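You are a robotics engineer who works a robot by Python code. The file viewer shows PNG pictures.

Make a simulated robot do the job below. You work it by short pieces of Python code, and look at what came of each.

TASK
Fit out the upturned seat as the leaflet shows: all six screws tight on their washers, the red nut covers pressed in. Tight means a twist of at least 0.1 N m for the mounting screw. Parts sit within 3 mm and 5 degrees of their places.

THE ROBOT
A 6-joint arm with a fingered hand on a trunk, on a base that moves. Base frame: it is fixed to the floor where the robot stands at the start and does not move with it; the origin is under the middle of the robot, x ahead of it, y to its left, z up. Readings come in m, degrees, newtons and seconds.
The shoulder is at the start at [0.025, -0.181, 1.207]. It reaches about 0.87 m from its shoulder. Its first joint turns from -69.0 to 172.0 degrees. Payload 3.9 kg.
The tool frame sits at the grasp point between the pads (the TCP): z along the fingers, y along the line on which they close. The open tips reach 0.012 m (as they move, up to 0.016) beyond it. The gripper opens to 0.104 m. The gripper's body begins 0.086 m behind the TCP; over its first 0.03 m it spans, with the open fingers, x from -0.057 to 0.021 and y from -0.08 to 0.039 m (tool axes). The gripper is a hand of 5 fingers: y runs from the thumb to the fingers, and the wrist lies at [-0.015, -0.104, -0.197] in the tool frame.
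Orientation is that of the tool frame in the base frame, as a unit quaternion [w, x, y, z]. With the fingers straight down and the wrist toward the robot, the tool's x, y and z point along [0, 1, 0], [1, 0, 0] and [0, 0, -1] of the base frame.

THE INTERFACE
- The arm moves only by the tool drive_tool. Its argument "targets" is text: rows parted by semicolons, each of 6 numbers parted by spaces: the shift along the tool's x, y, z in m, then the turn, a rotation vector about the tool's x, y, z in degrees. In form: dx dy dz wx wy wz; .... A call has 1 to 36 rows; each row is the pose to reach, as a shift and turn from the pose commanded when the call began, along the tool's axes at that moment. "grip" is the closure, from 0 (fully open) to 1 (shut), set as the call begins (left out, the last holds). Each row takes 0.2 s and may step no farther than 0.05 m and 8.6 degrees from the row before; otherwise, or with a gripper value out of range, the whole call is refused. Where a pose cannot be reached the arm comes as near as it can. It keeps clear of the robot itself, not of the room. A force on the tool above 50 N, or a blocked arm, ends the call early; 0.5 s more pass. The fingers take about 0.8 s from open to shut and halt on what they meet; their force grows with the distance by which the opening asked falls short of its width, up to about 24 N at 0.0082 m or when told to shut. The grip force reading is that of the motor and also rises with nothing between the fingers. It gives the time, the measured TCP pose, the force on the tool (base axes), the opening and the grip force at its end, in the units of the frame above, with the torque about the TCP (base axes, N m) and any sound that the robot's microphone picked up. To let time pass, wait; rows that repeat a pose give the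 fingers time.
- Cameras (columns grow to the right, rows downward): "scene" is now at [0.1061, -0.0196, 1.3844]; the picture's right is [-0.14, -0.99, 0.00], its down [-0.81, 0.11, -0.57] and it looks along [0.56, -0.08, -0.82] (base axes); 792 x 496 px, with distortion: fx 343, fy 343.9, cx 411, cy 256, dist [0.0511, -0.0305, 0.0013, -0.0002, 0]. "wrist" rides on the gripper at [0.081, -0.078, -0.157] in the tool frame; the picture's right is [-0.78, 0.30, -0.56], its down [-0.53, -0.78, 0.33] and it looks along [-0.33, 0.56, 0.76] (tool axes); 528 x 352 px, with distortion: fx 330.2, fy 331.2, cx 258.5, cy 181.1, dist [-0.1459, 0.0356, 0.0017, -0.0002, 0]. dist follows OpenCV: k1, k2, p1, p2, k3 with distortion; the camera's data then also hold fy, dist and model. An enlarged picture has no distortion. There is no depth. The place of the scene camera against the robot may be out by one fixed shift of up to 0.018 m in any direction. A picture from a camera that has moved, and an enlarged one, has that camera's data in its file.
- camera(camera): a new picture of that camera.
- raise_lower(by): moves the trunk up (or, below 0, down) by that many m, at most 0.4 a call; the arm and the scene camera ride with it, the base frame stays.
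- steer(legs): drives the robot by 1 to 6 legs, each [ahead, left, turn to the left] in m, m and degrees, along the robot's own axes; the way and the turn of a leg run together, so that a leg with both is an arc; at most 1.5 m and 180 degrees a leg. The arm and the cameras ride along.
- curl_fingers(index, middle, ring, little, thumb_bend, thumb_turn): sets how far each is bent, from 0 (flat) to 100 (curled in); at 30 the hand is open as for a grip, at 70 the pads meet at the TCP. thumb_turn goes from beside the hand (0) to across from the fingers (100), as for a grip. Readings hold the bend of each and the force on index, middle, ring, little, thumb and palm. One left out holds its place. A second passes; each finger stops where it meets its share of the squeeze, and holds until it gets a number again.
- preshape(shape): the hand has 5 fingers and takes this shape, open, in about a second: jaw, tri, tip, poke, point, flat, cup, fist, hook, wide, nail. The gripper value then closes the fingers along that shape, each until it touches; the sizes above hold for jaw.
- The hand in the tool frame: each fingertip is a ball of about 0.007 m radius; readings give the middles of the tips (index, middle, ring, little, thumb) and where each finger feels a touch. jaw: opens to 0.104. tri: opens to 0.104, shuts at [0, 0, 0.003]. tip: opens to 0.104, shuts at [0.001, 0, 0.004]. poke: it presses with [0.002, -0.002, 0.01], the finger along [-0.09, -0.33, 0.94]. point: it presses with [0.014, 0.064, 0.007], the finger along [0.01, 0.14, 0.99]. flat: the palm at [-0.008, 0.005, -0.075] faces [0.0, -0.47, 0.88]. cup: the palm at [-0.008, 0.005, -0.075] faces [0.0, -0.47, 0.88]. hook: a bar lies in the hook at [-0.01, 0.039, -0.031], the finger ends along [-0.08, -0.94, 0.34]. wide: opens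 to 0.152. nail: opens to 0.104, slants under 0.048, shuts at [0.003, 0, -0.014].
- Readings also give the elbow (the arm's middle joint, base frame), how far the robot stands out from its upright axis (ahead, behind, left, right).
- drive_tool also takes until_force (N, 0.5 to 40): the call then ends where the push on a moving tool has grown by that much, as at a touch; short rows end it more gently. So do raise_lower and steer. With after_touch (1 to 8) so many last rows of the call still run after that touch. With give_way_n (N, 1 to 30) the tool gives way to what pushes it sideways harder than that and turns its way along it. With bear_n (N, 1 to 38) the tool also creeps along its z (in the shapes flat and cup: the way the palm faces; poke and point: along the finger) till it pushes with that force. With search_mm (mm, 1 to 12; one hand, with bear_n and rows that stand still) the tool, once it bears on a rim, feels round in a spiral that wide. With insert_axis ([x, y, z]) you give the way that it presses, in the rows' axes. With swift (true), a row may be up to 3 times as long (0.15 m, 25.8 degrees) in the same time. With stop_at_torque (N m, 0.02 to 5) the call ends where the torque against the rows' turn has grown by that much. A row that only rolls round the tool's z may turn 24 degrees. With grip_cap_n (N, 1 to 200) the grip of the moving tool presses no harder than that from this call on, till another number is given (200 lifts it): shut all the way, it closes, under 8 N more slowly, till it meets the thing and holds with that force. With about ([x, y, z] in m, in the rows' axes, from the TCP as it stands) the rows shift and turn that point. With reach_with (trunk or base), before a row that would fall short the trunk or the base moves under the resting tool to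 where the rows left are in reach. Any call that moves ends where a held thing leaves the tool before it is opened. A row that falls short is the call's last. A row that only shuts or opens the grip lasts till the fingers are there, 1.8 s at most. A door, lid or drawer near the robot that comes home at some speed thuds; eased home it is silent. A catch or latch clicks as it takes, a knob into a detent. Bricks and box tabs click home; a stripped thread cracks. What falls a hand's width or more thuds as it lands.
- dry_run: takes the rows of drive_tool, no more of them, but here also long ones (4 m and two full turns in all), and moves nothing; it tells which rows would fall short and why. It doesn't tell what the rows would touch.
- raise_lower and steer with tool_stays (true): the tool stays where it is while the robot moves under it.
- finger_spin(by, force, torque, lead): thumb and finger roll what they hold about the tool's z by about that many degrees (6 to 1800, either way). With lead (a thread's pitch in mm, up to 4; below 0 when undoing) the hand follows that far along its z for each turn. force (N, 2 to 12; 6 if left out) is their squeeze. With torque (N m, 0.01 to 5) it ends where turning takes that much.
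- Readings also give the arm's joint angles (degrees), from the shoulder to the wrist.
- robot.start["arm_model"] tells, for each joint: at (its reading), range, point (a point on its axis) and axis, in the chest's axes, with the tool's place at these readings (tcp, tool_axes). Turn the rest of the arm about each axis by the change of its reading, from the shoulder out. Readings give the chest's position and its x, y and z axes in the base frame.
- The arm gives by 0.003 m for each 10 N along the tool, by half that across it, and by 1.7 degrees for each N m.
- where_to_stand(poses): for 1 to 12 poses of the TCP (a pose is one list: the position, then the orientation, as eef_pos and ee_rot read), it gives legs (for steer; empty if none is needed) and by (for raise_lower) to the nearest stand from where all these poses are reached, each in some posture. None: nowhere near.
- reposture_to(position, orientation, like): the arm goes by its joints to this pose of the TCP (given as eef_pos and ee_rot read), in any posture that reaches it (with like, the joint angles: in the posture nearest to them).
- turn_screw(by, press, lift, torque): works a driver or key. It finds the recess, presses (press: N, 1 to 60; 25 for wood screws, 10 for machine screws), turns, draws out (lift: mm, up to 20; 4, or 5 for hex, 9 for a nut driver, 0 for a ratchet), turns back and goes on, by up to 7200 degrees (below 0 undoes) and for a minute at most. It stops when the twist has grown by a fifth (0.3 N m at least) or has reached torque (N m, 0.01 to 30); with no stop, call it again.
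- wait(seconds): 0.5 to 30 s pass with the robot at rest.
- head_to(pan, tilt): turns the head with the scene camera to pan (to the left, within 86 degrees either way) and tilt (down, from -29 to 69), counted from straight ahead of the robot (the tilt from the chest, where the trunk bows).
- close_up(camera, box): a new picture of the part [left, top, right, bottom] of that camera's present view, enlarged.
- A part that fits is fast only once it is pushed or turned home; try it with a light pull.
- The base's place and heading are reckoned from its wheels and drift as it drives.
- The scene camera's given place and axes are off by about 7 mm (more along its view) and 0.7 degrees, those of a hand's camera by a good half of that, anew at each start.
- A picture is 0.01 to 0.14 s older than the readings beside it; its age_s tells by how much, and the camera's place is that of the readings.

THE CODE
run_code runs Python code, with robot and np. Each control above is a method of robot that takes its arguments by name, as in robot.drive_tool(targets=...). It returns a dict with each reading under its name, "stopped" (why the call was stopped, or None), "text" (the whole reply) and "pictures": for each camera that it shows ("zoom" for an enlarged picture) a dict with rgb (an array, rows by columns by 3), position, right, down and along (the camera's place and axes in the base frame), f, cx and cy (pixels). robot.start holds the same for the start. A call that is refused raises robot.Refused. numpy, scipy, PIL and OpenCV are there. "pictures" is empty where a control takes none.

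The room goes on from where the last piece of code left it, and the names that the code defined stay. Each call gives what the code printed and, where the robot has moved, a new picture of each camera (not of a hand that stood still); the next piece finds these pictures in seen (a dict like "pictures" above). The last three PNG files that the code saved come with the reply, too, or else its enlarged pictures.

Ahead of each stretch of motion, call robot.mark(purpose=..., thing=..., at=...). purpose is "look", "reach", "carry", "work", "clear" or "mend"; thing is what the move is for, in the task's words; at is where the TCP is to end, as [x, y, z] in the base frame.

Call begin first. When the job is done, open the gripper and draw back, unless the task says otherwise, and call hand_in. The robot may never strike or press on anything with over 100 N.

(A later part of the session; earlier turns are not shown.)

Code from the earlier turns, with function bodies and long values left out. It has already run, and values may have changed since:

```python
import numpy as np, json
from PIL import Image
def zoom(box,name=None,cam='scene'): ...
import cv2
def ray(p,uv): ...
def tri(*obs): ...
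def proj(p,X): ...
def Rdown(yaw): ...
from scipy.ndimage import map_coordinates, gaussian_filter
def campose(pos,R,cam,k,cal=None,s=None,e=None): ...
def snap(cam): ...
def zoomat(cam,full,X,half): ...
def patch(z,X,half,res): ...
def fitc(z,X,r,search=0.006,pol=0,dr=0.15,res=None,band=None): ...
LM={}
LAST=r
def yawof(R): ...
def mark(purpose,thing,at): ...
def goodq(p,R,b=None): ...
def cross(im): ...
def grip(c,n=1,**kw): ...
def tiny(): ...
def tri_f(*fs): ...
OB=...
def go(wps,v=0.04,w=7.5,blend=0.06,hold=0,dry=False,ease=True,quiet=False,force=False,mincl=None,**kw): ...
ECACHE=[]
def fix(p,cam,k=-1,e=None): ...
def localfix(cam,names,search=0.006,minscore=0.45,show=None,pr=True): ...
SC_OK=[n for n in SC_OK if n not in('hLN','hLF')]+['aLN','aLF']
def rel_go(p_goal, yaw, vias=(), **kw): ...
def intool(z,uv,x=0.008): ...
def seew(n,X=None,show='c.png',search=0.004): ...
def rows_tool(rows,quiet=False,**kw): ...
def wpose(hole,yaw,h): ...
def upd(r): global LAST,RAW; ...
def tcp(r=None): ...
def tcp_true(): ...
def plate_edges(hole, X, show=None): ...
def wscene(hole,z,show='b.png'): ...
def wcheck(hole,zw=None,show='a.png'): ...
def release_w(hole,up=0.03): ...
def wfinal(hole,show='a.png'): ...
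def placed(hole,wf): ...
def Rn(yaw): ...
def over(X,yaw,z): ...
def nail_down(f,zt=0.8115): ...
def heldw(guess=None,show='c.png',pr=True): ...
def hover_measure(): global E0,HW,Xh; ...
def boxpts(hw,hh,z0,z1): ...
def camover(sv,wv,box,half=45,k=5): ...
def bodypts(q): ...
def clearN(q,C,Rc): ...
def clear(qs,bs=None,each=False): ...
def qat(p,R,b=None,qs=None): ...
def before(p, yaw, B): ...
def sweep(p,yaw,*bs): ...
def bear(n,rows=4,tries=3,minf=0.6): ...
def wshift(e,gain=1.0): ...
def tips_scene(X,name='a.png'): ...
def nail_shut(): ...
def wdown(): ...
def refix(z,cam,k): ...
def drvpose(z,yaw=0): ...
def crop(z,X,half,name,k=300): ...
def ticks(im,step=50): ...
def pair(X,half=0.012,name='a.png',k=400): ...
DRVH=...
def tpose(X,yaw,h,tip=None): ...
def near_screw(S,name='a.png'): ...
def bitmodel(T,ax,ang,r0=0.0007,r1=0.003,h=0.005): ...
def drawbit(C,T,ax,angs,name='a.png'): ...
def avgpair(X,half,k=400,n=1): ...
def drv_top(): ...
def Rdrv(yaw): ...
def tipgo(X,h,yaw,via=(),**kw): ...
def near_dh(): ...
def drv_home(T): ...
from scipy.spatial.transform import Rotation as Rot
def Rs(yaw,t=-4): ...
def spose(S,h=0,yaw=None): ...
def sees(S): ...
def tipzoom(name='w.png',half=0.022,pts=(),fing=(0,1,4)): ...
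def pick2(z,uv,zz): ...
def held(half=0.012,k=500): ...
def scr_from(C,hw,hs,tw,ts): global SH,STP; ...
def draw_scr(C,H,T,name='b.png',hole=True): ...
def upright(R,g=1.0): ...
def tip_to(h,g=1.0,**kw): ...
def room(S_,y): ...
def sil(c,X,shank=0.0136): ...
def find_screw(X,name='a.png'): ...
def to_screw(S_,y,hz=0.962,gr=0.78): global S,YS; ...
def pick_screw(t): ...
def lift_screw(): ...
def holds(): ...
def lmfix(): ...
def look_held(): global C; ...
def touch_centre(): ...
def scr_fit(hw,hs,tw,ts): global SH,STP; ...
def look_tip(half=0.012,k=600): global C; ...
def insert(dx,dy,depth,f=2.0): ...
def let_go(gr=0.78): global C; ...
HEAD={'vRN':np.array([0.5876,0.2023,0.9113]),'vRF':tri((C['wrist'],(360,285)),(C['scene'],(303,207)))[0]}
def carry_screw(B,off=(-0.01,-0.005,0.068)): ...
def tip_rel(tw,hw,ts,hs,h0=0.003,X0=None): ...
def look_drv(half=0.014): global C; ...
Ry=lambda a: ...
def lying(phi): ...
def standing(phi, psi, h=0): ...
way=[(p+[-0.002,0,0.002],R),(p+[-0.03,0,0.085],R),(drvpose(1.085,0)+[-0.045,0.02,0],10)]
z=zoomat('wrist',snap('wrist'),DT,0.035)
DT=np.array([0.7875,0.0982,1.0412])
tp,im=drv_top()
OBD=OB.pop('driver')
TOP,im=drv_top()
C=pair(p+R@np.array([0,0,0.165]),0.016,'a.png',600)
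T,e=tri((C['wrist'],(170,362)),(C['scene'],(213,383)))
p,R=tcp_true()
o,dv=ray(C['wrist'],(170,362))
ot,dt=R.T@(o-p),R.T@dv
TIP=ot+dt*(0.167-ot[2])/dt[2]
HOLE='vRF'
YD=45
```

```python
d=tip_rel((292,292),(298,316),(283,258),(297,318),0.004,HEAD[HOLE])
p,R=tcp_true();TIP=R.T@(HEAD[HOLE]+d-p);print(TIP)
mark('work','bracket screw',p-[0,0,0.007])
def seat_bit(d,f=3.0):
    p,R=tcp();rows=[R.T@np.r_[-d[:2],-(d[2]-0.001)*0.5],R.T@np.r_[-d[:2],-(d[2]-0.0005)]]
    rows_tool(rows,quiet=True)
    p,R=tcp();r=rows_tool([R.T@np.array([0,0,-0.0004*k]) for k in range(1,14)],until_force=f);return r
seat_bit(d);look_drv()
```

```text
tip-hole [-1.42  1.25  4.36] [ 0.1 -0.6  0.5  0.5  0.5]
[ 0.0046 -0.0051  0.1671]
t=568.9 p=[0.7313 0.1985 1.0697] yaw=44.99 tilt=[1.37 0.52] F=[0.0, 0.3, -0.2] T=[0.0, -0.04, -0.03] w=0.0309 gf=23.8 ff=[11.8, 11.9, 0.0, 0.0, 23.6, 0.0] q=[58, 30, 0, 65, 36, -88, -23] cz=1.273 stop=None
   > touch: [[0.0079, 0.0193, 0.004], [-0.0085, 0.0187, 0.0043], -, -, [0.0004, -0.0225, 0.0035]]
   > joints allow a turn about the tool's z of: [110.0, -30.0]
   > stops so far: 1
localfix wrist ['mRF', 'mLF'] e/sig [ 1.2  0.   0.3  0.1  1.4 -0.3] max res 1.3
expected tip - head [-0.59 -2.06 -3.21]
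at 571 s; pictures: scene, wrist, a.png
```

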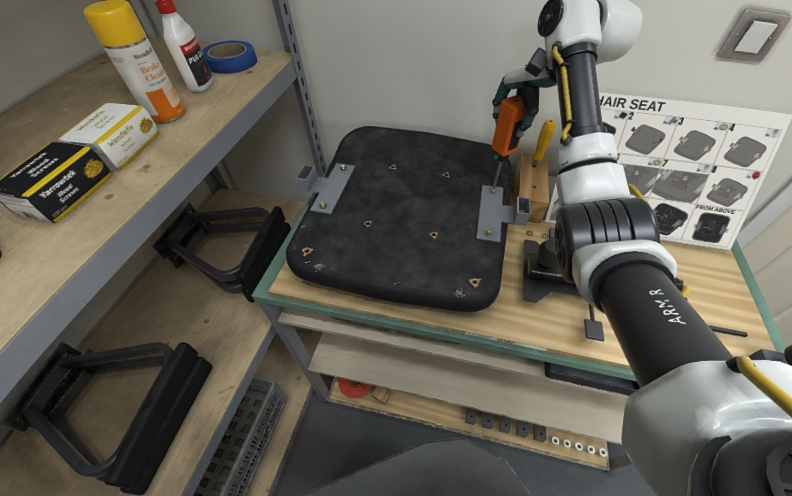

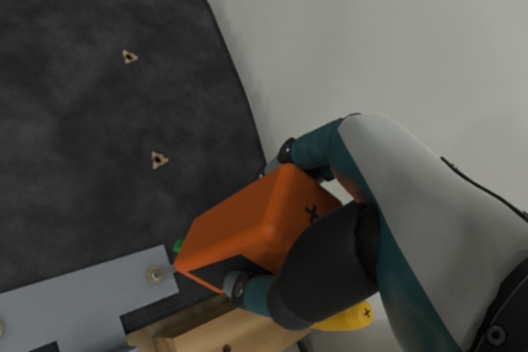

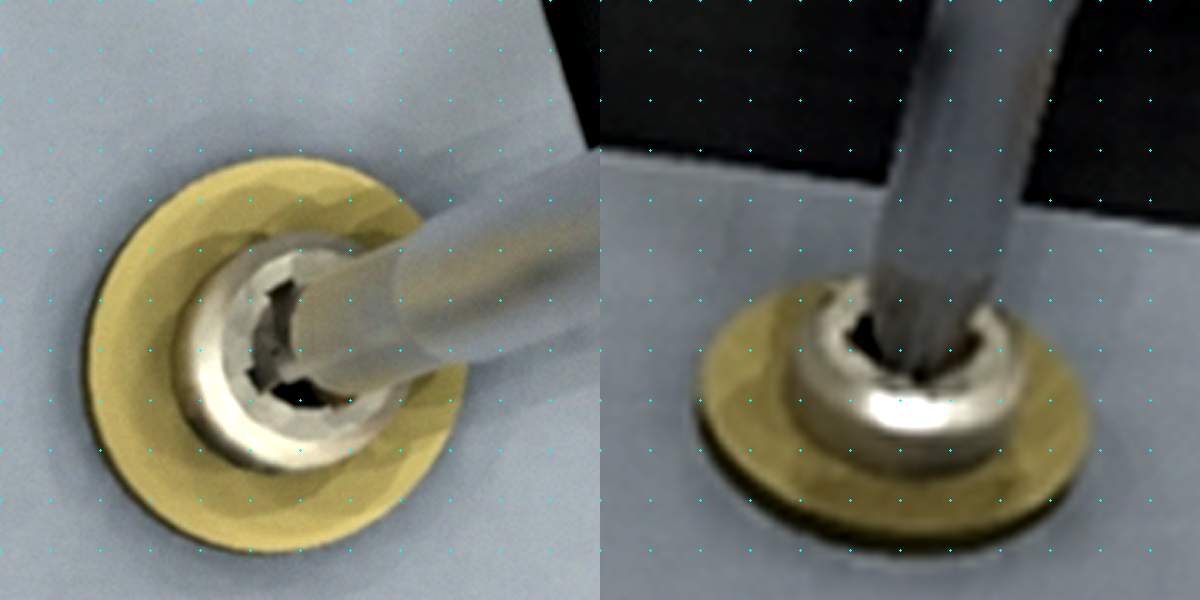

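```python
def twist(deg,dz=0.0,step=3.0,hold=0,show=True,**kw):
    # turn clockwise about the upright through the bit
    p,R=tcp();up=R.T@np.array([0,0,1.]);n=max(1,int(np.ceil(abs(deg)/step)));rows=[]
    for k in range(1,n+1):
        w=-up*deg*k/n;Q=Rot.from_rotvec(w,degrees=True).as_matrix();rows.append(np.r_[TIP-Q@TIP-up*dz*k/n,w])
    r=rows_tool(rows+[rows[-1]]*hold,quiet=True,**kw)
    if show: print('yaw %.1f z %.4f F %s mean %s T %s ff %s tips %s %s'%(yawof(tcp()[1]),tcp()[0][2],r['force'],r.get('mean force'),r['wrist_torque'],[r['finger forces'][i] for i in(0,1,4)],[round(r['fingertips'][i][0]*1000,1) for i in(0,1,4)],r['stopped'] or ''))
    return r
twist(10,dz=0.0005,hold=2,stop_at_torque=0.12)
def look_bit(name='a.png'):
    p,R=tcp_true();X=p+R@TIP+[0,0,0.002];Cc=pair(X,0.012,None if False else 'b.png',450);tp,im=drv_top()
    Image.fromarray(np.hstack([ticks(c['rgb']) for c in Cc.values()]+[cv2.resize(cross(im),(450,450))])).save(name);tiny();print('top',tp)
look_bit()
```

```text
yaw 35.2 z 1.0688 F [-0.3, -0.3, 0.7] mean [-0.15, 0.07, -0.13] T [0.0, -0.04, 0.01] ff [11.5, 12.6, 23.9] tips [8.2, -8.7, 0.3] 
top [ 0.0024  0.0007 -0.051 ]
at 576 s; pictures: scene, wrist, b.png, a.png, m.png
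```

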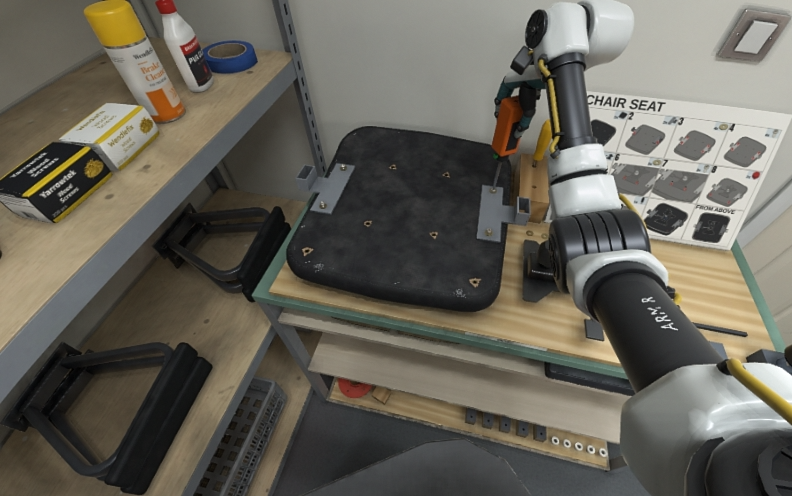

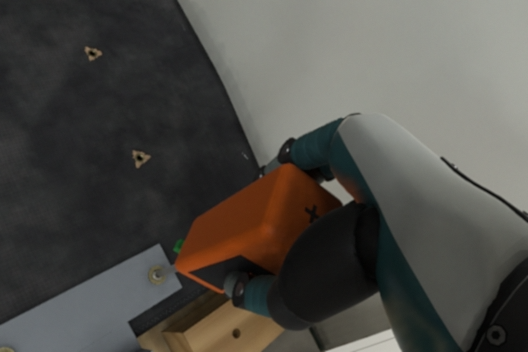

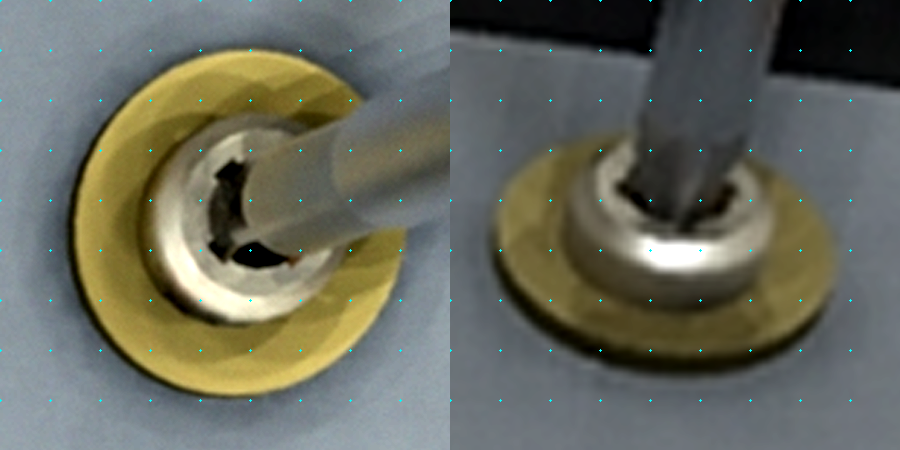

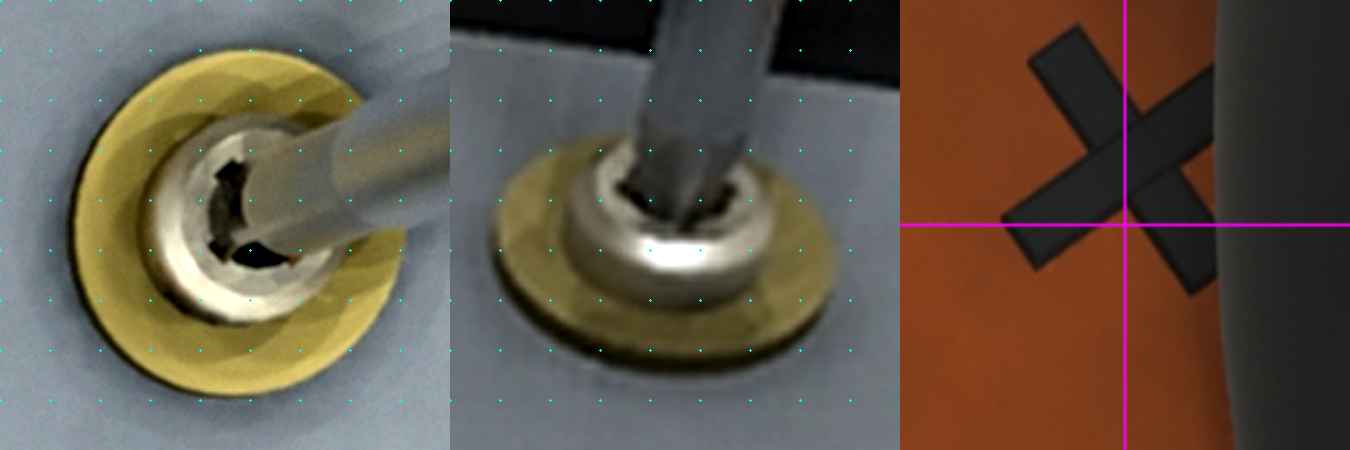

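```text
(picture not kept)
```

```python
def look_bit(name='a.png'):
    p,R=tcp_true();X=p+R@TIP+[0,0,0.002];Cc={}
    for cam in('wrist','scene'): Cc[cam]=crop(zoomat(cam,snap(cam),X,0.010),X,0.010,None,450)
    tp,im=drv_top()
    Image.fromarray(np.hstack([ticks(c['rgb']) for c in Cc.values()]+[cv2.resize(cross(im),(450,450))])).save(name);print('top',tp)
twist(24,dz=0.0006,hold=2,stop_at_torque=0.12);look_bit()
```

```text
t=581.4 p=[0.7302 0.1993 1.0691] yaw=26.36 tilt=[1.29 0.43] F=[-0.2, 0.8, -2.0] T=[0.06, -0.04, 0.14] w=0.0301 gf=23.4 ff=[11.9, 12.3, 0.0, 0.0, 24.1, 0.1] q=[54, 28, 0, 72, 22, -87, -4] cz=1.273 stop=stopped in row 4: the torque grew by the amount asked; the commanded pose is now the measured one
   > touch: [[0.0083, 0.0181, 0.0045], [-0.0094, 0.0183, 0.0037], -, -, [-0.0013, -0.0225, 0.0032]]
   > joints allow a turn about the tool's z of: [90.0, -50.0]
   > stops so far: 1
   > stopped in row 4: the torque grew by the amount asked; the commanded pose is now the measured one
yaw 26.4 z 1.0691 F [-0.2, 0.8, -2.0] mean None T [0.06, -0.04, 0.14] ff [11.9, 12.3, 24.1] tips [9.5, -9.1, -0.9] stopped in row 4: the torque grew by the amount asked; the commanded pose is now the measured one
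top [ 0.0023 -0.0006 -0.051 ]
at 582 s; pictures: scene, wrist, a.png
```

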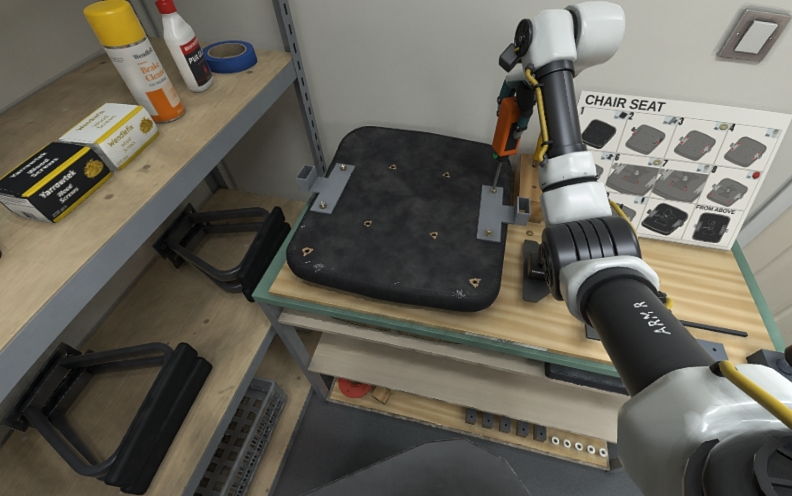

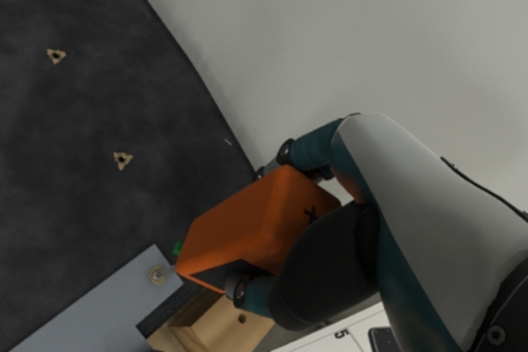

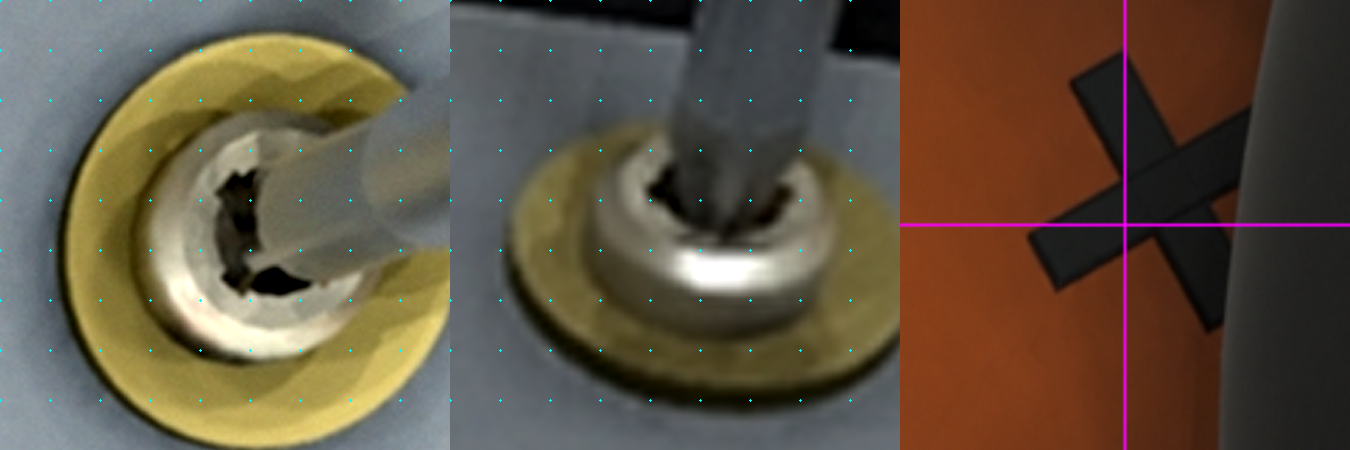

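```python
def body_twist():
    # turn of the driver's top mark against the hand
    tp,im=drv_top();g=im[...,0].astype(float);n=g.shape[0]//2;m=gaussian_filter((g<0.55*np.median(g[n-60:n+60,n-60:n])).astype(float),1.5);gi,gj=np.gradient(m);I,J=np.mgrid[:g.shape[0],:g.shape[1]];k=(J<n+15)
    a=np.angle(((gi+1j*gj)**4/(gi**2+gj**2+1e-9))[k].sum())/4;return round((np.degrees(a)-yawof(tcp()[1])+45)%90-45,1),(tp[:2]*1000).round(1)
print(body_twist())
for i in range(3):
    r=twist(3,dz=0.0005 if i==0 else 0,hold=1);print(body_twist())
    if r['wrist_torque'][2]>0.3: break
look_bit()
```

```text
(np.float64(-1.8), array([3.5, 0.1]))
yaw 23.1 z 1.0701 F [0.8, 0.5, 0.2] mean None T [0.03, -0.08, 0.01] ff [12.4, 12.8, 24.9] tips [8.3, -9.8, -0.9] 
(np.float64(1.7), array([ 2.3, -0.3]))
yaw 20.3 z 1.0698 F [-1.0, 0.8, -0.4] mean None T [0.04, -0.06, -0.01] ff [12.4, 12.9, 25.0] tips [8.3, -9.8, -0.9] 
(np.float64(1.8), array([ 2.3, -0.5]))
yaw 17.1 z 1.0693 F [0.5, 0.6, -0.1] mean None T [0.05, -0.06, -0.04] ff [12.3, 11.9, 24.0] tips [8.3, -9.8, 0.0] 
(np.float64(0.7), array([ 2.4, -0.3]))
top [ 0.0026 -0.0002 -0.051 ]
at 588 s; pictures: scene, wrist, a.png
```

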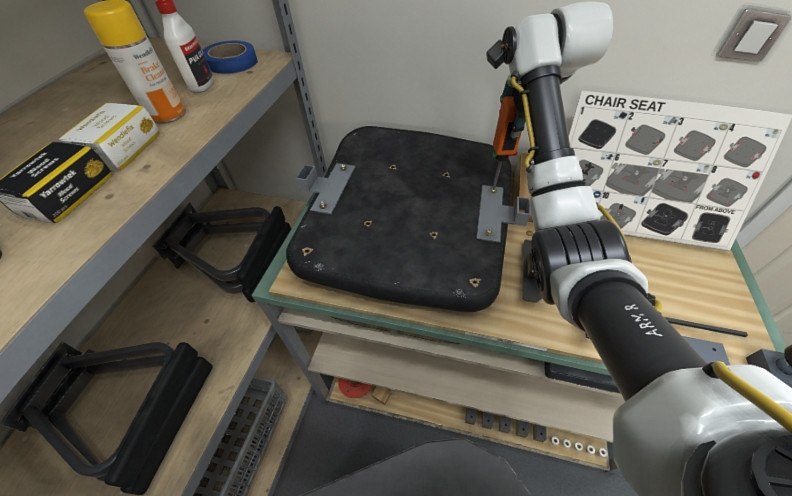

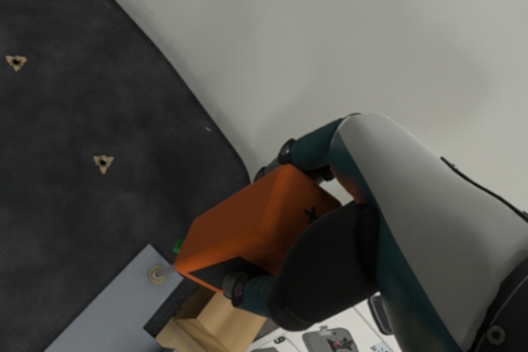

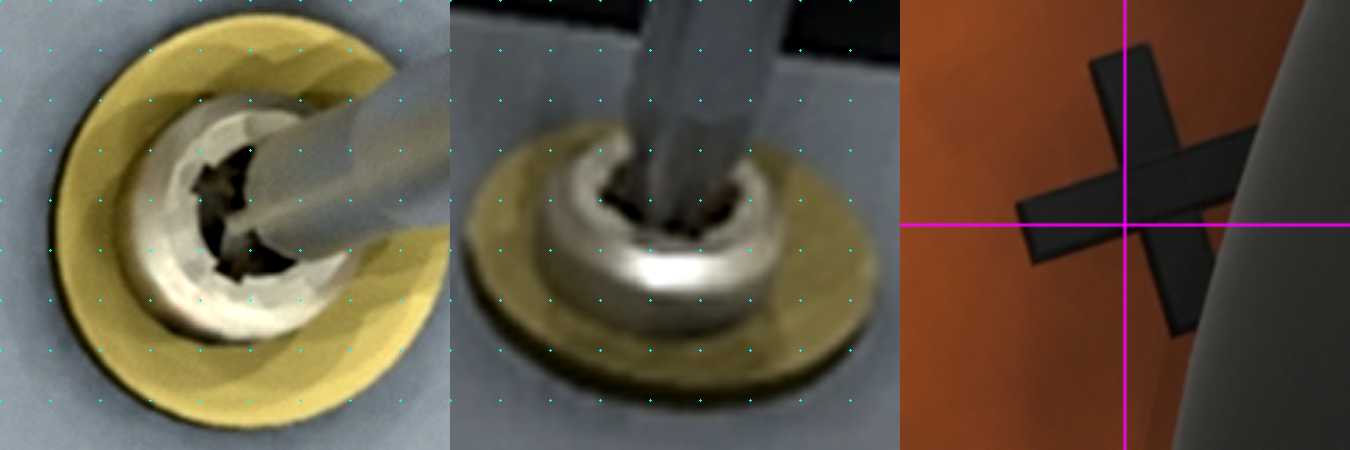

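```python
HOLE='vRN'
for y in(-40,-20,0,20,40,60,80,100):
    q,m=goodq(HEAD[HOLE]+[0,0,0.16],Rdown(y));print(y,round(m),None if q is None else q.round())
YD=70
mark('carry','electric driver',HEAD[HOLE]+[0,0,0.171])
p,R=tcp_true();T=p+R@TIP
R2=Rdrv(YD);way=[(T+[0,0,0.022]-R@TIP,R),(HEAD[HOLE]+[0.01,0,0.016]-R2@TIP,R2),(HEAD[HOLE]+[0,0,0.004]-R2@TIP,R2)]
go(way,dry=True,blend=0.012)
```

```text
-40 -1 [  42.    9.    0.   94.  -30. -116.   49.]
-20 2 [  38.   14.    0.  103.  -16. -113.   37.]
0 5 [  34.   21.    0.  110.    3. -110.   28.]
20 11 [  31.   32.    0.  113.   25. -104.   20.]
40 15 [ 29.  42.   0. 111.  46. -96.   9.]
60 17 [ 32.  46.   0. 105.  62. -94. -10.]
80 14 [  38.   44.    0.   96.   72. -101.  -31.]
100 2 [  46.   40.    0.   85.   75. -113.  -51.]
rows 10, model err 0.0002, quality 18 (end 18), clearance 0.015 held-seat at step 9, end q [35, 47, 0, 101, 70, -95, -20]
every row is in reach
at 588 s; pictures: scene, wrist
```

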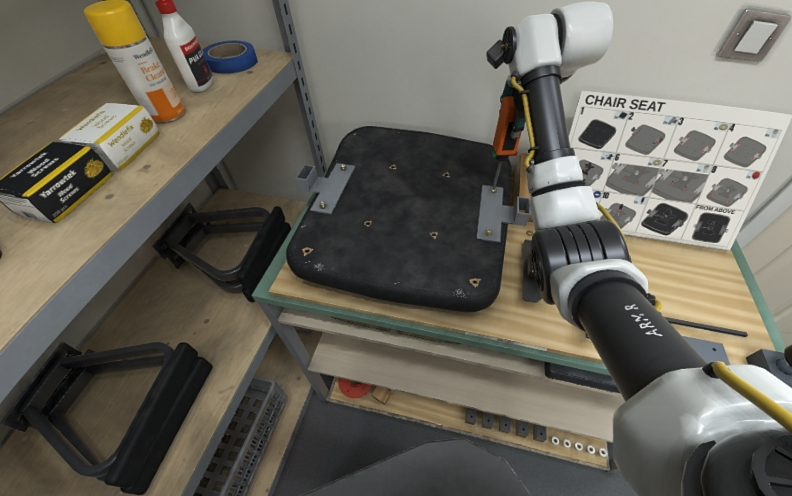

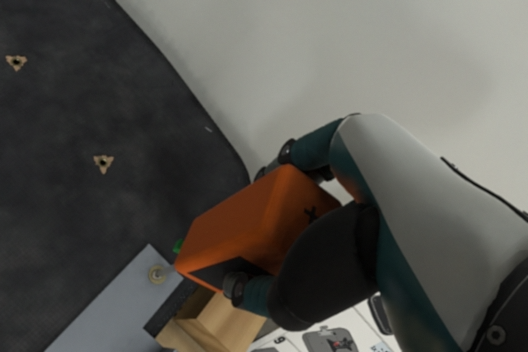

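```python
YD=88
R2=Rdrv(YD);way=[(T+[0,0,0.022]-R@TIP,R),(HEAD[HOLE]+[0.01,0,0.016]-R2@TIP,R2),(HEAD[HOLE]+[0,0,0.004]-R2@TIP,R2)]
rel_go(way[-1][0],R2,vias=way[:-1],blend=0.012,mincl=0.005)
look_drv()
```

```text
t=595.6 p=[0.5906 0.2013 1.0797] yaw=87.88 tilt=[0.8  1.38] F=[0.0, 0.4, -3.4] T=[-0.01, 0.0, 0.03] w=0.0306 gf=23.8 ff=[11.5, 12.2, 0.1, 0.0, 23.7, 0.1] q=[42, 43, 0, 93, 75, -105, -38] cz=1.271 stop=None
   > touch: [[0.0084, 0.0188, 0.0039], [-0.0088, 0.0192, 0.0032], -, -, [-0.0008, -0.0231, 0.0037]]
   > joints allow a turn about the tool's z of: [120.0, -10.0]
   > stops so far: 1
localfix wrist ['mRN', 'mLN', 'cR', 'cL'] e/sig [ 0.8 -0.3  0.3  0.1  1.8 -0.1] max res 0.5
expected tip - head [ 0.82 -0.16  1.39]
at 596 s; pictures: scene, wrist, a.png
```

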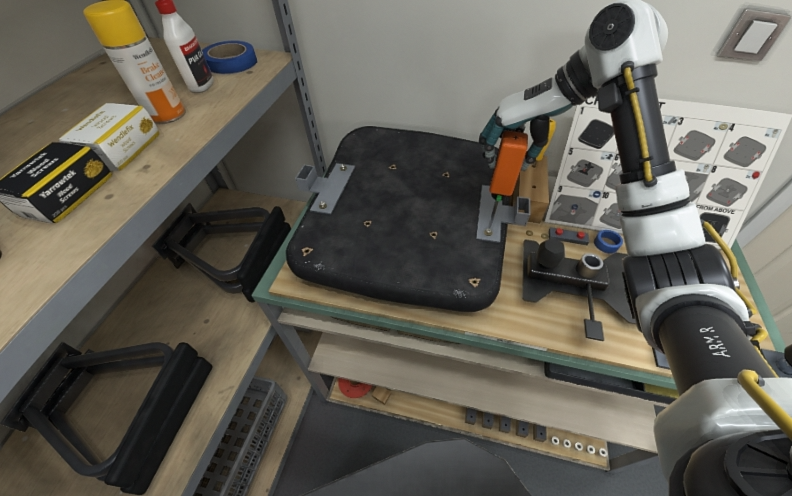

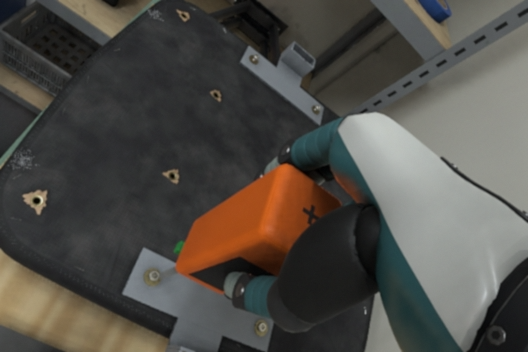

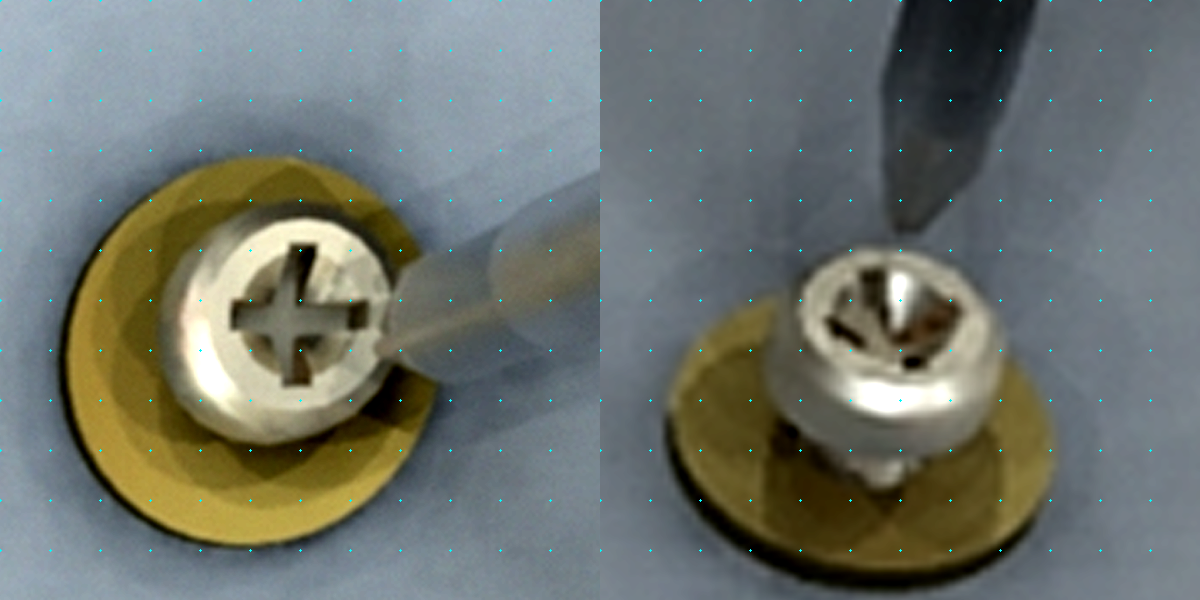

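```python
d=tip_rel((382,350),(299,315),(306,230),(294,312),0.002,HEAD[HOLE])
p,R=tcp_true();TIP=R.T@(HEAD[HOLE]+d-p);print(TIP)
mark('work','bracket screw',p-[0,0,0.012])
def seat_bit(d,f=3.5):
    p,R=tcp();rows=[R.T@np.r_[-d[:2]*0.7,0],R.T@np.r_[-d[:2],-(d[2]-0.001)*0.5],R.T@np.r_[-d[:2],-(d[2]-0.0003)]]
    rows+=[R.T@np.r_[-d[:2],-(d[2]+0.0005*k)] for k in range(1,11)]
    return rows_tool(rows,until_force=f)
seat_bit(d);look_drv()
```

```text
tip-hole [ 3.86 -0.13  1.6 ] [ 0.2 -0.5  0.5 -0.  -0.6]
[ 0.0016 -0.0049  0.167 ]
t=598.4 p=[0.5876 0.2035 1.0762] yaw=87.87 tilt=[0.74 1.32] F=[0.6, -0.8, -2.4] T=[-0.06, -0.04, -0.05] w=0.0302 gf=23.7 ff=[11.3, 11.9, 0.1, 0.1, 23.7, 0.0] q=[41, 43, 0, 94, 75, -104, -37] cz=1.271 stop=None
   > touch: [[0.0092, 0.0189, 0.0042], [-0.0096, 0.0194, 0.0044], -, -, [-0.0006, -0.023, 0.0031]]
   > joints allow a turn about the tool's z of: [120.0, -10.0]
   > stops so far: 1
localfix wrist ['mRN', 'mLN', 'cR', 'cL'] e/sig [-0.  -0.4  0.4  0.7  0.1 -0.5] max res 0.6
expected tip - head [ 0.39  0.17 -2.16]
at 601 s; pictures: scene, wrist, a.png
```

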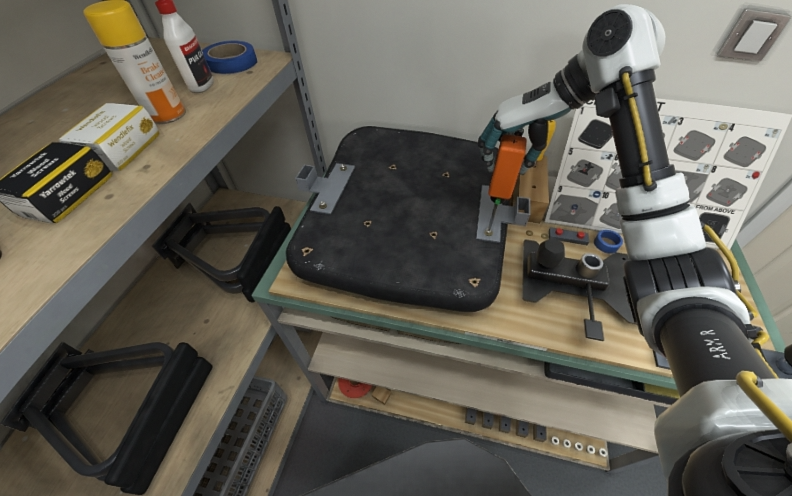

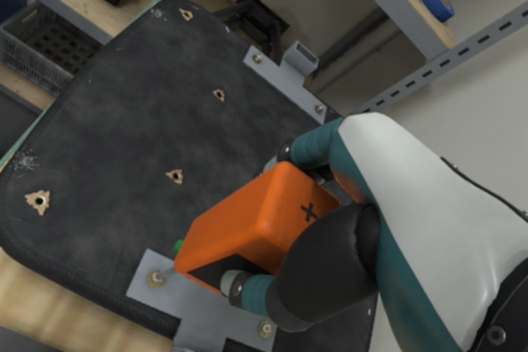

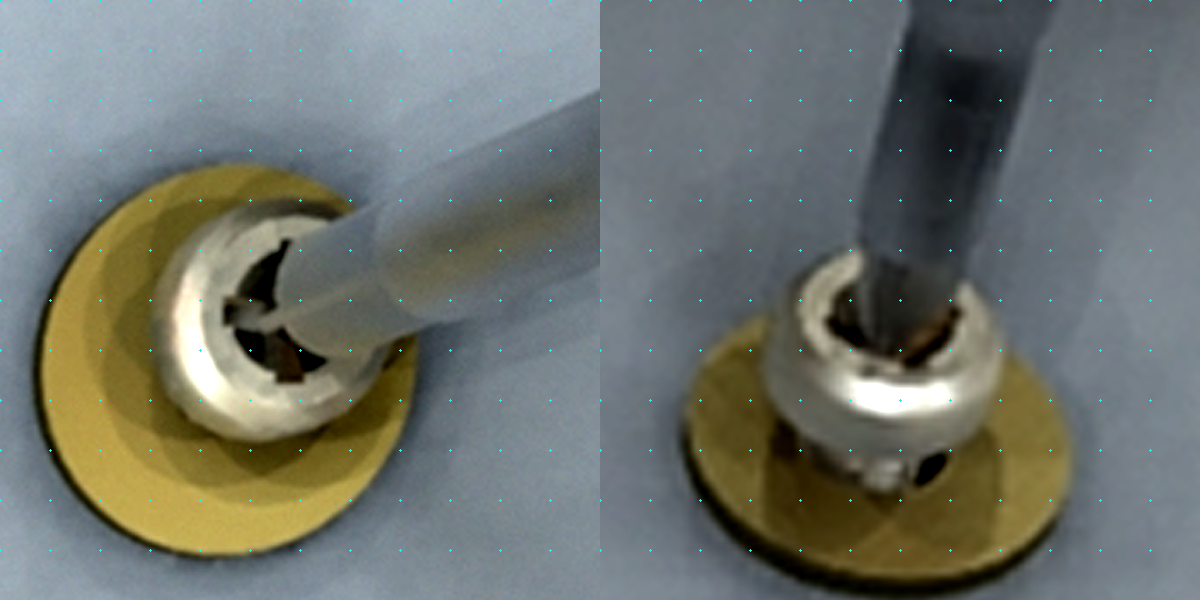

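```python
AX={h:LM['h'+h[1:]].copy() for h in('vRN','vRF','vLN','vLF')};print(AX)
def head_view(k=400,half=0.012):
    N=[n for n in['mRN','mRF','mLN','mLF','cR','cL'] if n in SC_OK];localfix('scene',N,0.003,0.55,pr=False)
    X=np.r_[AX[HOLE][:2],LM[HOLE][2]+0.004];return crop(zoomat('scene',snap('scene'),X,half),X,half,None,k)
def head_z(c):
    # height of the head's top over the washer, from its outline on the near side
    g=gaussian_filter(c['rgb'].astype(float),(1.5,1.5,0));X=AX[HOLE];z0=LM[HOLE][2];v=c['position']-X;a0=np.arctan2(v[1],v[0]);best=[]
    hs=np.arange(0.003,0.0135,0.00005);a=a0+np.linspace(-1.0,1.0,41);ci=np.c_[np.cos(a),np.sin(a),0*a];blue=g[...,2]
    for h in hs:
        P=np.r_[X[:2],z0+h-0.0046];u1=proj(c,P+0.00525*ci);u2=proj(c,P+0.00575*ci)
        best.append((map_coordinates(blue,u1[:,::-1].T,order=1)-map_coordinates(blue,u2[:,::-1].T,order=1)).mean())
    best=np.array(best);return hs,best
def hl(c):
    # the bright glint on the head's chamfer, as a height over the washer
    g=gaussian_filter(c['rgb'].astype(float).mean(2),3);X=AX[HOLE];z0=LM[HOLE][2];v=c['position']-X;a0=np.arctan2(v[1],v[0]);a=a0+np.linspace(-0.5,0.5,21);ci=np.c_[np.cos(a),np.sin(a),0*a]
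    hs=np.arange(0.0025,0.0135,0.00005);s=np.array([map_coordinates(g,proj(c,np.r_[X[:2],z0+h-0.0007]+0.005*ci)[:,::-1].T,order=1).mean() for h in hs]);i=s.argmax();k=(np.abs(hs-hs[i])<0.0012)&(s>0.8*s[i]);w=s[k]-0.8*s[i]
    return (hs[k]*w).sum()/w.sum()
def push(dz,n=1,hold=3):
    p,R=tcp();rows=[R.T@np.array([0,0,-dz*k/n]) for k in range(1,n+1)];r=rows_tool(rows+[rows[-1]]*hold,quiet=True);c=head_view()
    print('t %.1f z %.4f mean %s T %s head %.2f %s'%(r['clock'],tcp()[0][2],r.get('mean force'),r['wrist_torque'],hl(c)*1000,[l for l in r['text'].split('\n') if 'sound' in l or 'stopped' in l]));return c
c0=head_view();print(hl(c0));V=[c0]
for i in range(4):
    V.append(push(0.0008))
    if abs(hl(V[-1])-hl(c0))>0.0004: break
Image.fromarray(np.hstack([ticks(c['rgb']) for c in V])).save('a.png')
```

```text
{'vRN': array([0.5886, 0.2023, 0.8948]), 'vRF': array([0.7296, 0.2016, 0.8948]), 'vLN': array([0.5907, 0.5824, 0.8948]), 'vLF': array([0.7317, 0.5816, 0.8948])}
0.009417925113859827
t 607.2 z 1.0758 mean [-0.1, -0.68, 0.81] T [-0.09, -0.04, -0.04] head 8.41 []
at 608 s; pictures: scene, wrist, a.png
```

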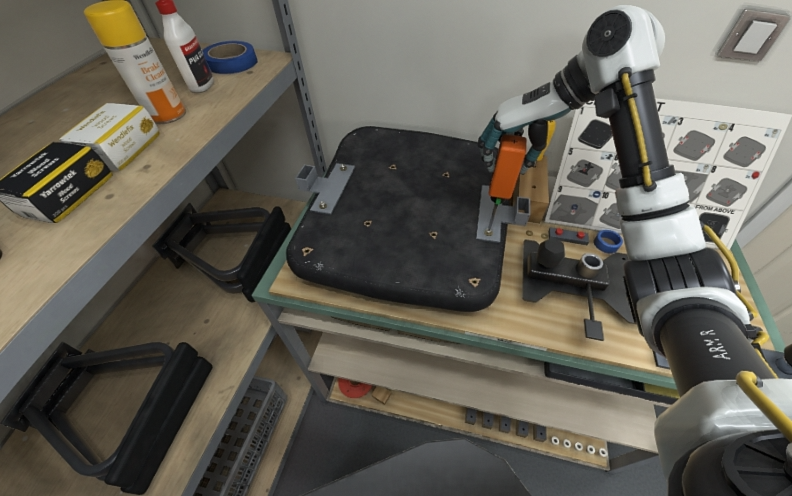

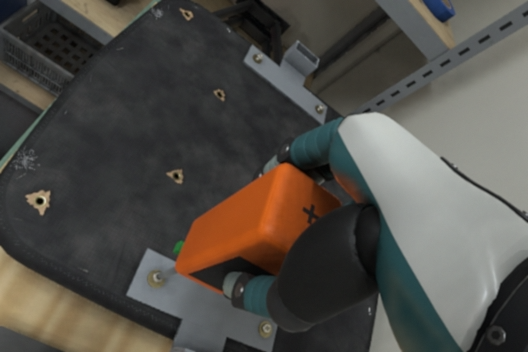

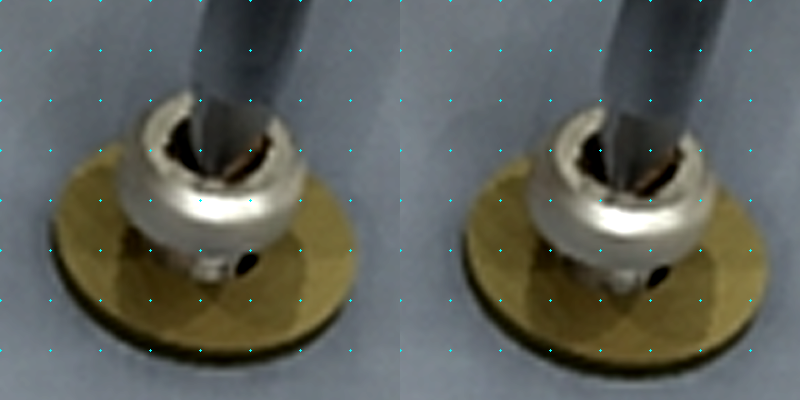

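```python
def watch_start(half=0.012,k=400):
    global WB,WZ,WM,WC,WMASK,WG
    N=[n for n in['mRN','mRF','mLN','mLF','cR','cL'] if n in SC_OK];full=snap('scene');X=np.r_[AX[HOLE][:2],LM[HOLE][2]+0.004];u=proj(full,X)[0]
    l,t=int(np.clip(u[0]-61,0,792-122)),int(np.clip(u[1]-38,0,496-76));WB=[l,t,l+122,t+76];WZ=fix(zoom(WB),'scene',e=np.zeros(6))
    # steady the picture on the washer's rim
    f=fitc(WZ,LM[HOLE],0.009,0.004,0,0.02);print('washer',((f['C']-LM[HOLE])*1000).round(2),'%.2f'%f['score'])
    WC=crop(WZ,X,half,None,k);u=proj(WZ,X)[0];a=WC['f']/WZ['f'];WM=np.array([[a,0,k/2-a*u[0]],[0,a,k/2-a*u[1]]])
    WG=cv2.cvtColor(np.ascontiguousarray(WZ['rgb']),cv2.COLOR_RGB2GRAY).astype(np.float32);I,J=np.mgrid[:WG.shape[0],:WG.shape[1]]
    WMASK=((np.hypot(I-u[1],J-u[0])>45)&(I>u[1]-10)).astype(np.uint8);return watch()
def watch():
    z=zoom(WB);g=cv2.cvtColor(np.ascontiguousarray(z['rgb']),cv2.COLOR_RGB2GRAY).astype(np.float32);W=np.eye(2,3,dtype=np.float32)
    try: _,W=cv2.findTransformECC(WG,g,W,cv2.MOTION_TRANSLATION,(3,40,1e-5),WMASK,5)
    except Exception as e: print('no steadying')
    M=WM.copy();M[:,2]-=WM[0,0]*W[:,2];c=dict(WC);k=WC['rgb'].shape[0];c['rgb']=cv2.warpAffine(np.ascontiguousarray(z['rgb']),M,(k,k),flags=cv2.INTER_CUBIC);c['shift']=W[:,2].round(2);return c
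def show(V,name='a.png'):
    im=np.hstack([c['rgb'] for c in V]).astype(float);lo,hi=np.percentile(im,0.5),np.percentile(im,99.8);Image.fromarray(ticks(np.clip((im-lo)/(hi-lo)*255,0,255).astype(np.uint8))).save(name)
def push(dz,n=1,hold=3):
    p,R=tcp();rows=[R.T@np.array([0,0,-dz*k/n]) for k in range(1,n+1)];r=rows_tool(rows+[rows[-1]]*hold,quiet=True);c=watch()
    print('t %.1f z %.4f mean %s F %s T %s head %.2f shift %s %s'%(r['clock'],tcp()[0][2],r.get('mean force'),r['force'],r['wrist_torque'],hl(c)*1000,c['shift'],[l for l in r['text'].split('\n') if 'sound' in l or 'stopped' in l]));return c
c0=watch_start();print(hl(c0));V=[c0]
for i in range(3):
    V.append(push(0.0008))
    if abs(hl(V[-1])-hl(c0))>0.0003: break
show(V)
```

```text
washer [-0.13 -1.33  0.  ] 0.40
0.008292981817337898
t 613.5 z 1.0757 mean [0.41, -0.64, 2.55] F [-0.8, -0.6, 1.6] T [-0.05, 0.0, 0.0] head 8.25 shift [-0.03 -0.1 ] []
t 614.9 z 1.0750 mean [-0.4, -0.43, 3.62] F [-0.3, 0.2, 3.2] T [-0.06, -0.06, 0.02] head 8.05 shift [ 0.05 -0.09] []
t 616.3 z 1.0744 mean [0.04, -0.11, 3.83] F [0.1, -0.2, 3.8] T [-0.04, -0.01, 0.02] head 7.55 shift [-0.05 -0.06] []
at 616 s; pictures: scene, wrist, a.png
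```

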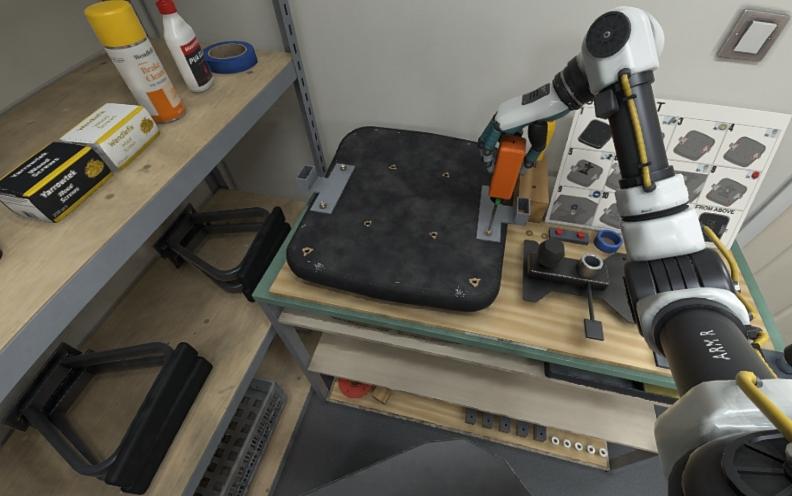

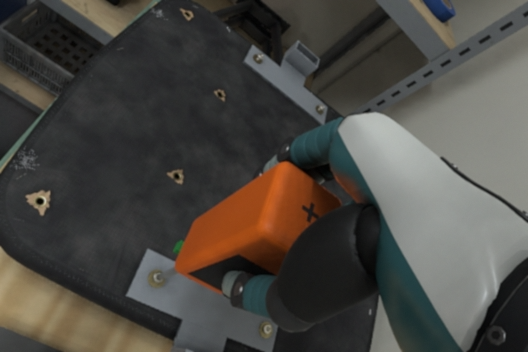

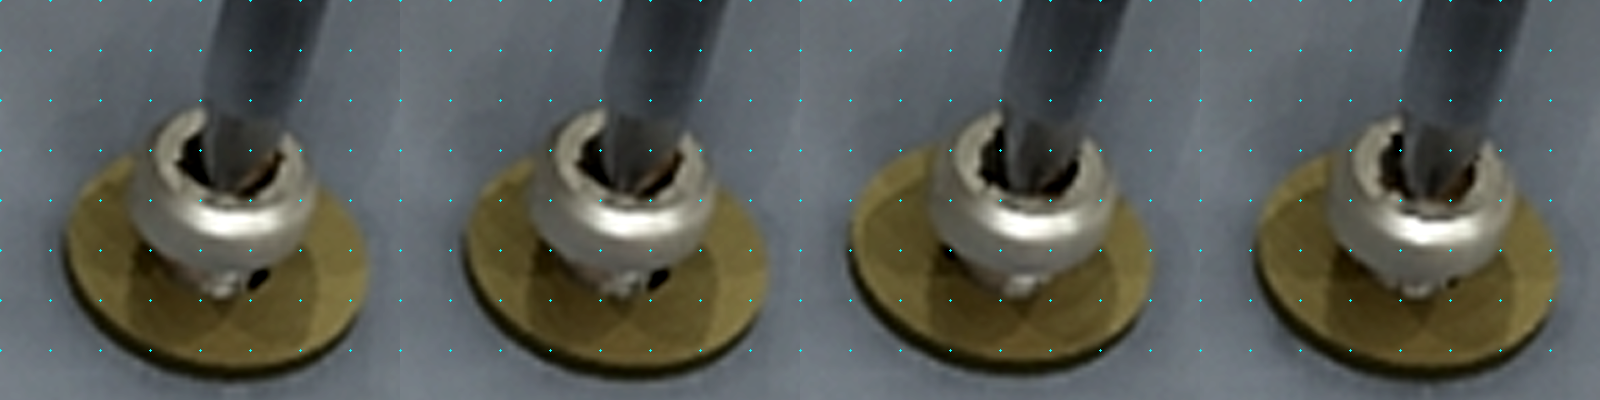

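```python
FROZEN={}
_fix0=fix;_upd0=upd;_localfix0=localfix
def fix(p,cam,k=-1,e=None):
    if e is None and cam in FROZEN and k==-1:
        q=dict(p);pos,R=FROZEN[cam];q.update(position=pos,right=R[:,0],down=R[:,1],along=R[:,2],raw=p);return q
    return _fix0(p,cam,k,e)
def upd(r):
    FROZEN.clear();return _upd0(r)
def localfix(cam,names,search=0.006,minscore=0.45,show=None,pr=True):
    FROZEN.pop(cam,None);e=_localfix0(cam,names,search,minscore,show,pr)
    if e is not None: E=ECACHE[-1];FROZEN[cam]=campose(E['pos'],E['R'],cam,-1,e=e)
    return e
SEATLM=['mRN','mRF','mLN','mLF','cR','cL']
def head_fit(h,z0,pr=True):
    F=[]
    for cam in('wrist','scene'):
        X=np.r_[AX[h][:2],LM[h][2]+z0];z=zoomat(cam,snap(cam),X,0.012);F.append(None if z is None else fitc(z,X,0.0045,0.002,0,0.04))
    return F
localfix('scene',SEATLM,0.004,0.55);localfix('wrist',SEATLM,0.005,0.55)
T=[]
for h,z0 in(('vRN',0.0085),('vRF',0.0046)):
    F=head_fit(h,z0);T+=[cv2.resize(f['tile'],(300,300)) for f in F]
    print(h,[(((f['C']-AX[h])*1000).round(2),round(f['r']*1000,2),round(f['score'],2)) for f in F],(np.array(tri_f(*F)[0])-np.r_[AX[h][:2],LM[h][2]])*1000)
    H0=HOLE;HOLE=h;X=np.r_[AX[h][:2],LM[h][2]+0.004];print('  glint',hl(crop(zoomat('scene',snap('scene'),X,0.012),X,0.012,None,400))*1000);HOLE=H0
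Image.fromarray(np.hstack(T)).save('a.png')
```

```text
localfix scene ['mRN', 'mRF', 'mLN', 'mLF', 'cR', 'cL'] e/sig [ 0.3 -0.4  0.3  1.1  0.7 -0.3] max res 0.5
localfix wrist ['mRN', 'mLN', 'cR', 'cL'] e/sig [-0.1 -0.4  0.6  1.1  1.8 -1.6] max res 1.4
vRN [(array([-0.69, -0.92, 14.86]), np.float64(4.8), 0.38), (array([-0.61,  0.04, 14.86]), np.float64(4.28), 0.38)] [-0.2967 -0.3723  7.8525]
  glint 8.208171459668694
vRF [(array([ 0.04, -0.2 , 10.96]), np.float64(4.34), 0.56), (array([-1.89, -0.92, 10.96]), np.float64(4.66), 0.05)] [ 0.122  -0.5641  3.6098]
  glint 12.680981754255248
at 623 s; pictures: a.png
```

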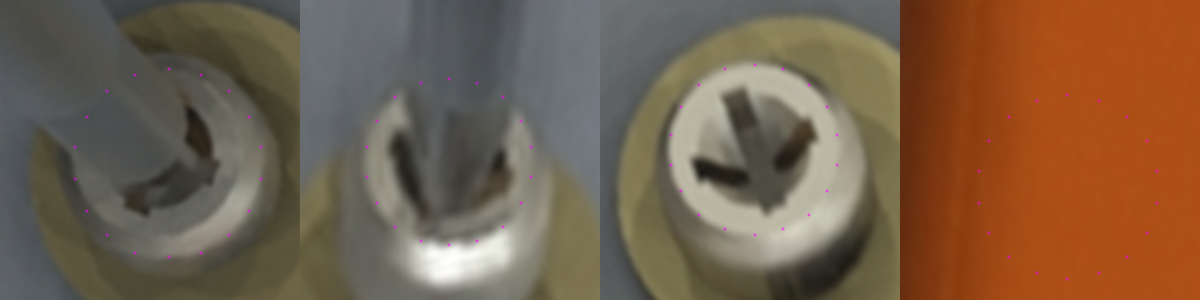

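```python
V=[V[-1],push(0.0023,n=4)]
def gap(z0=0.0055,name='b.png'):
    localfix('scene',SEATLM,0.004,0.55,pr=False);h=HOLE
    X=np.r_[AX[h][:2],LM[h][2]+z0];z=zoomat('scene',snap('scene'),X,0.012);f=fitc(z,X,0.00435,0.002,0,0.03);v=X-z['position'];u=v[:2]/np.linalg.norm(v[:2]);tn=-v[2]/np.linalg.norm(v[:2])
    X1=np.r_[AX[h][:2],LM[h][2]+0.003];c=crop(z,X1,0.010,None,700);g=hl(c)
    print('top face: height %.2f (score %.2f, side %.2f)'%((z0+(f['C']-X)[:2]@u*tn)*1000,f['score'],np.cross(u,(f['C']-X)[:2])*1000),'glint %.2f'%(g*1000))
    im=c['rgb'].copy();a=np.linspace(0,2*np.pi,48,endpoint=False);ci=np.c_[np.cos(a),np.sin(a),0*a]
    for q in proj(c,np.r_[AX[h][:2],LM[h][2]]+0.0055*ci): cv2.circle(im,(int(round(q[0])),int(round(q[1]))),1,(255,0,255),-1)
    for q in proj(c,np.r_[AX[h][:2],LM[h][2]+0.0046]+0.00435*ci): cv2.circle(im,(int(round(q[0])),int(round(q[1]))),1,(0,255,0),-1)
    Image.fromarray(im).save(name)
show(V);gap(0.0058)
```

```text
t 628.4 z 1.0721 mean [-0.32, 0.13, 5.3] F [0.0, 0.0, 4.8] T [-0.06, 0.0, 0.01] head 6.70 shift [ 0.06 -0.12] []
top face: height 6.60 (score 0.35, side -0.00) glint 7.21
at 630 s; pictures: scene, wrist, a.png, b.png
```

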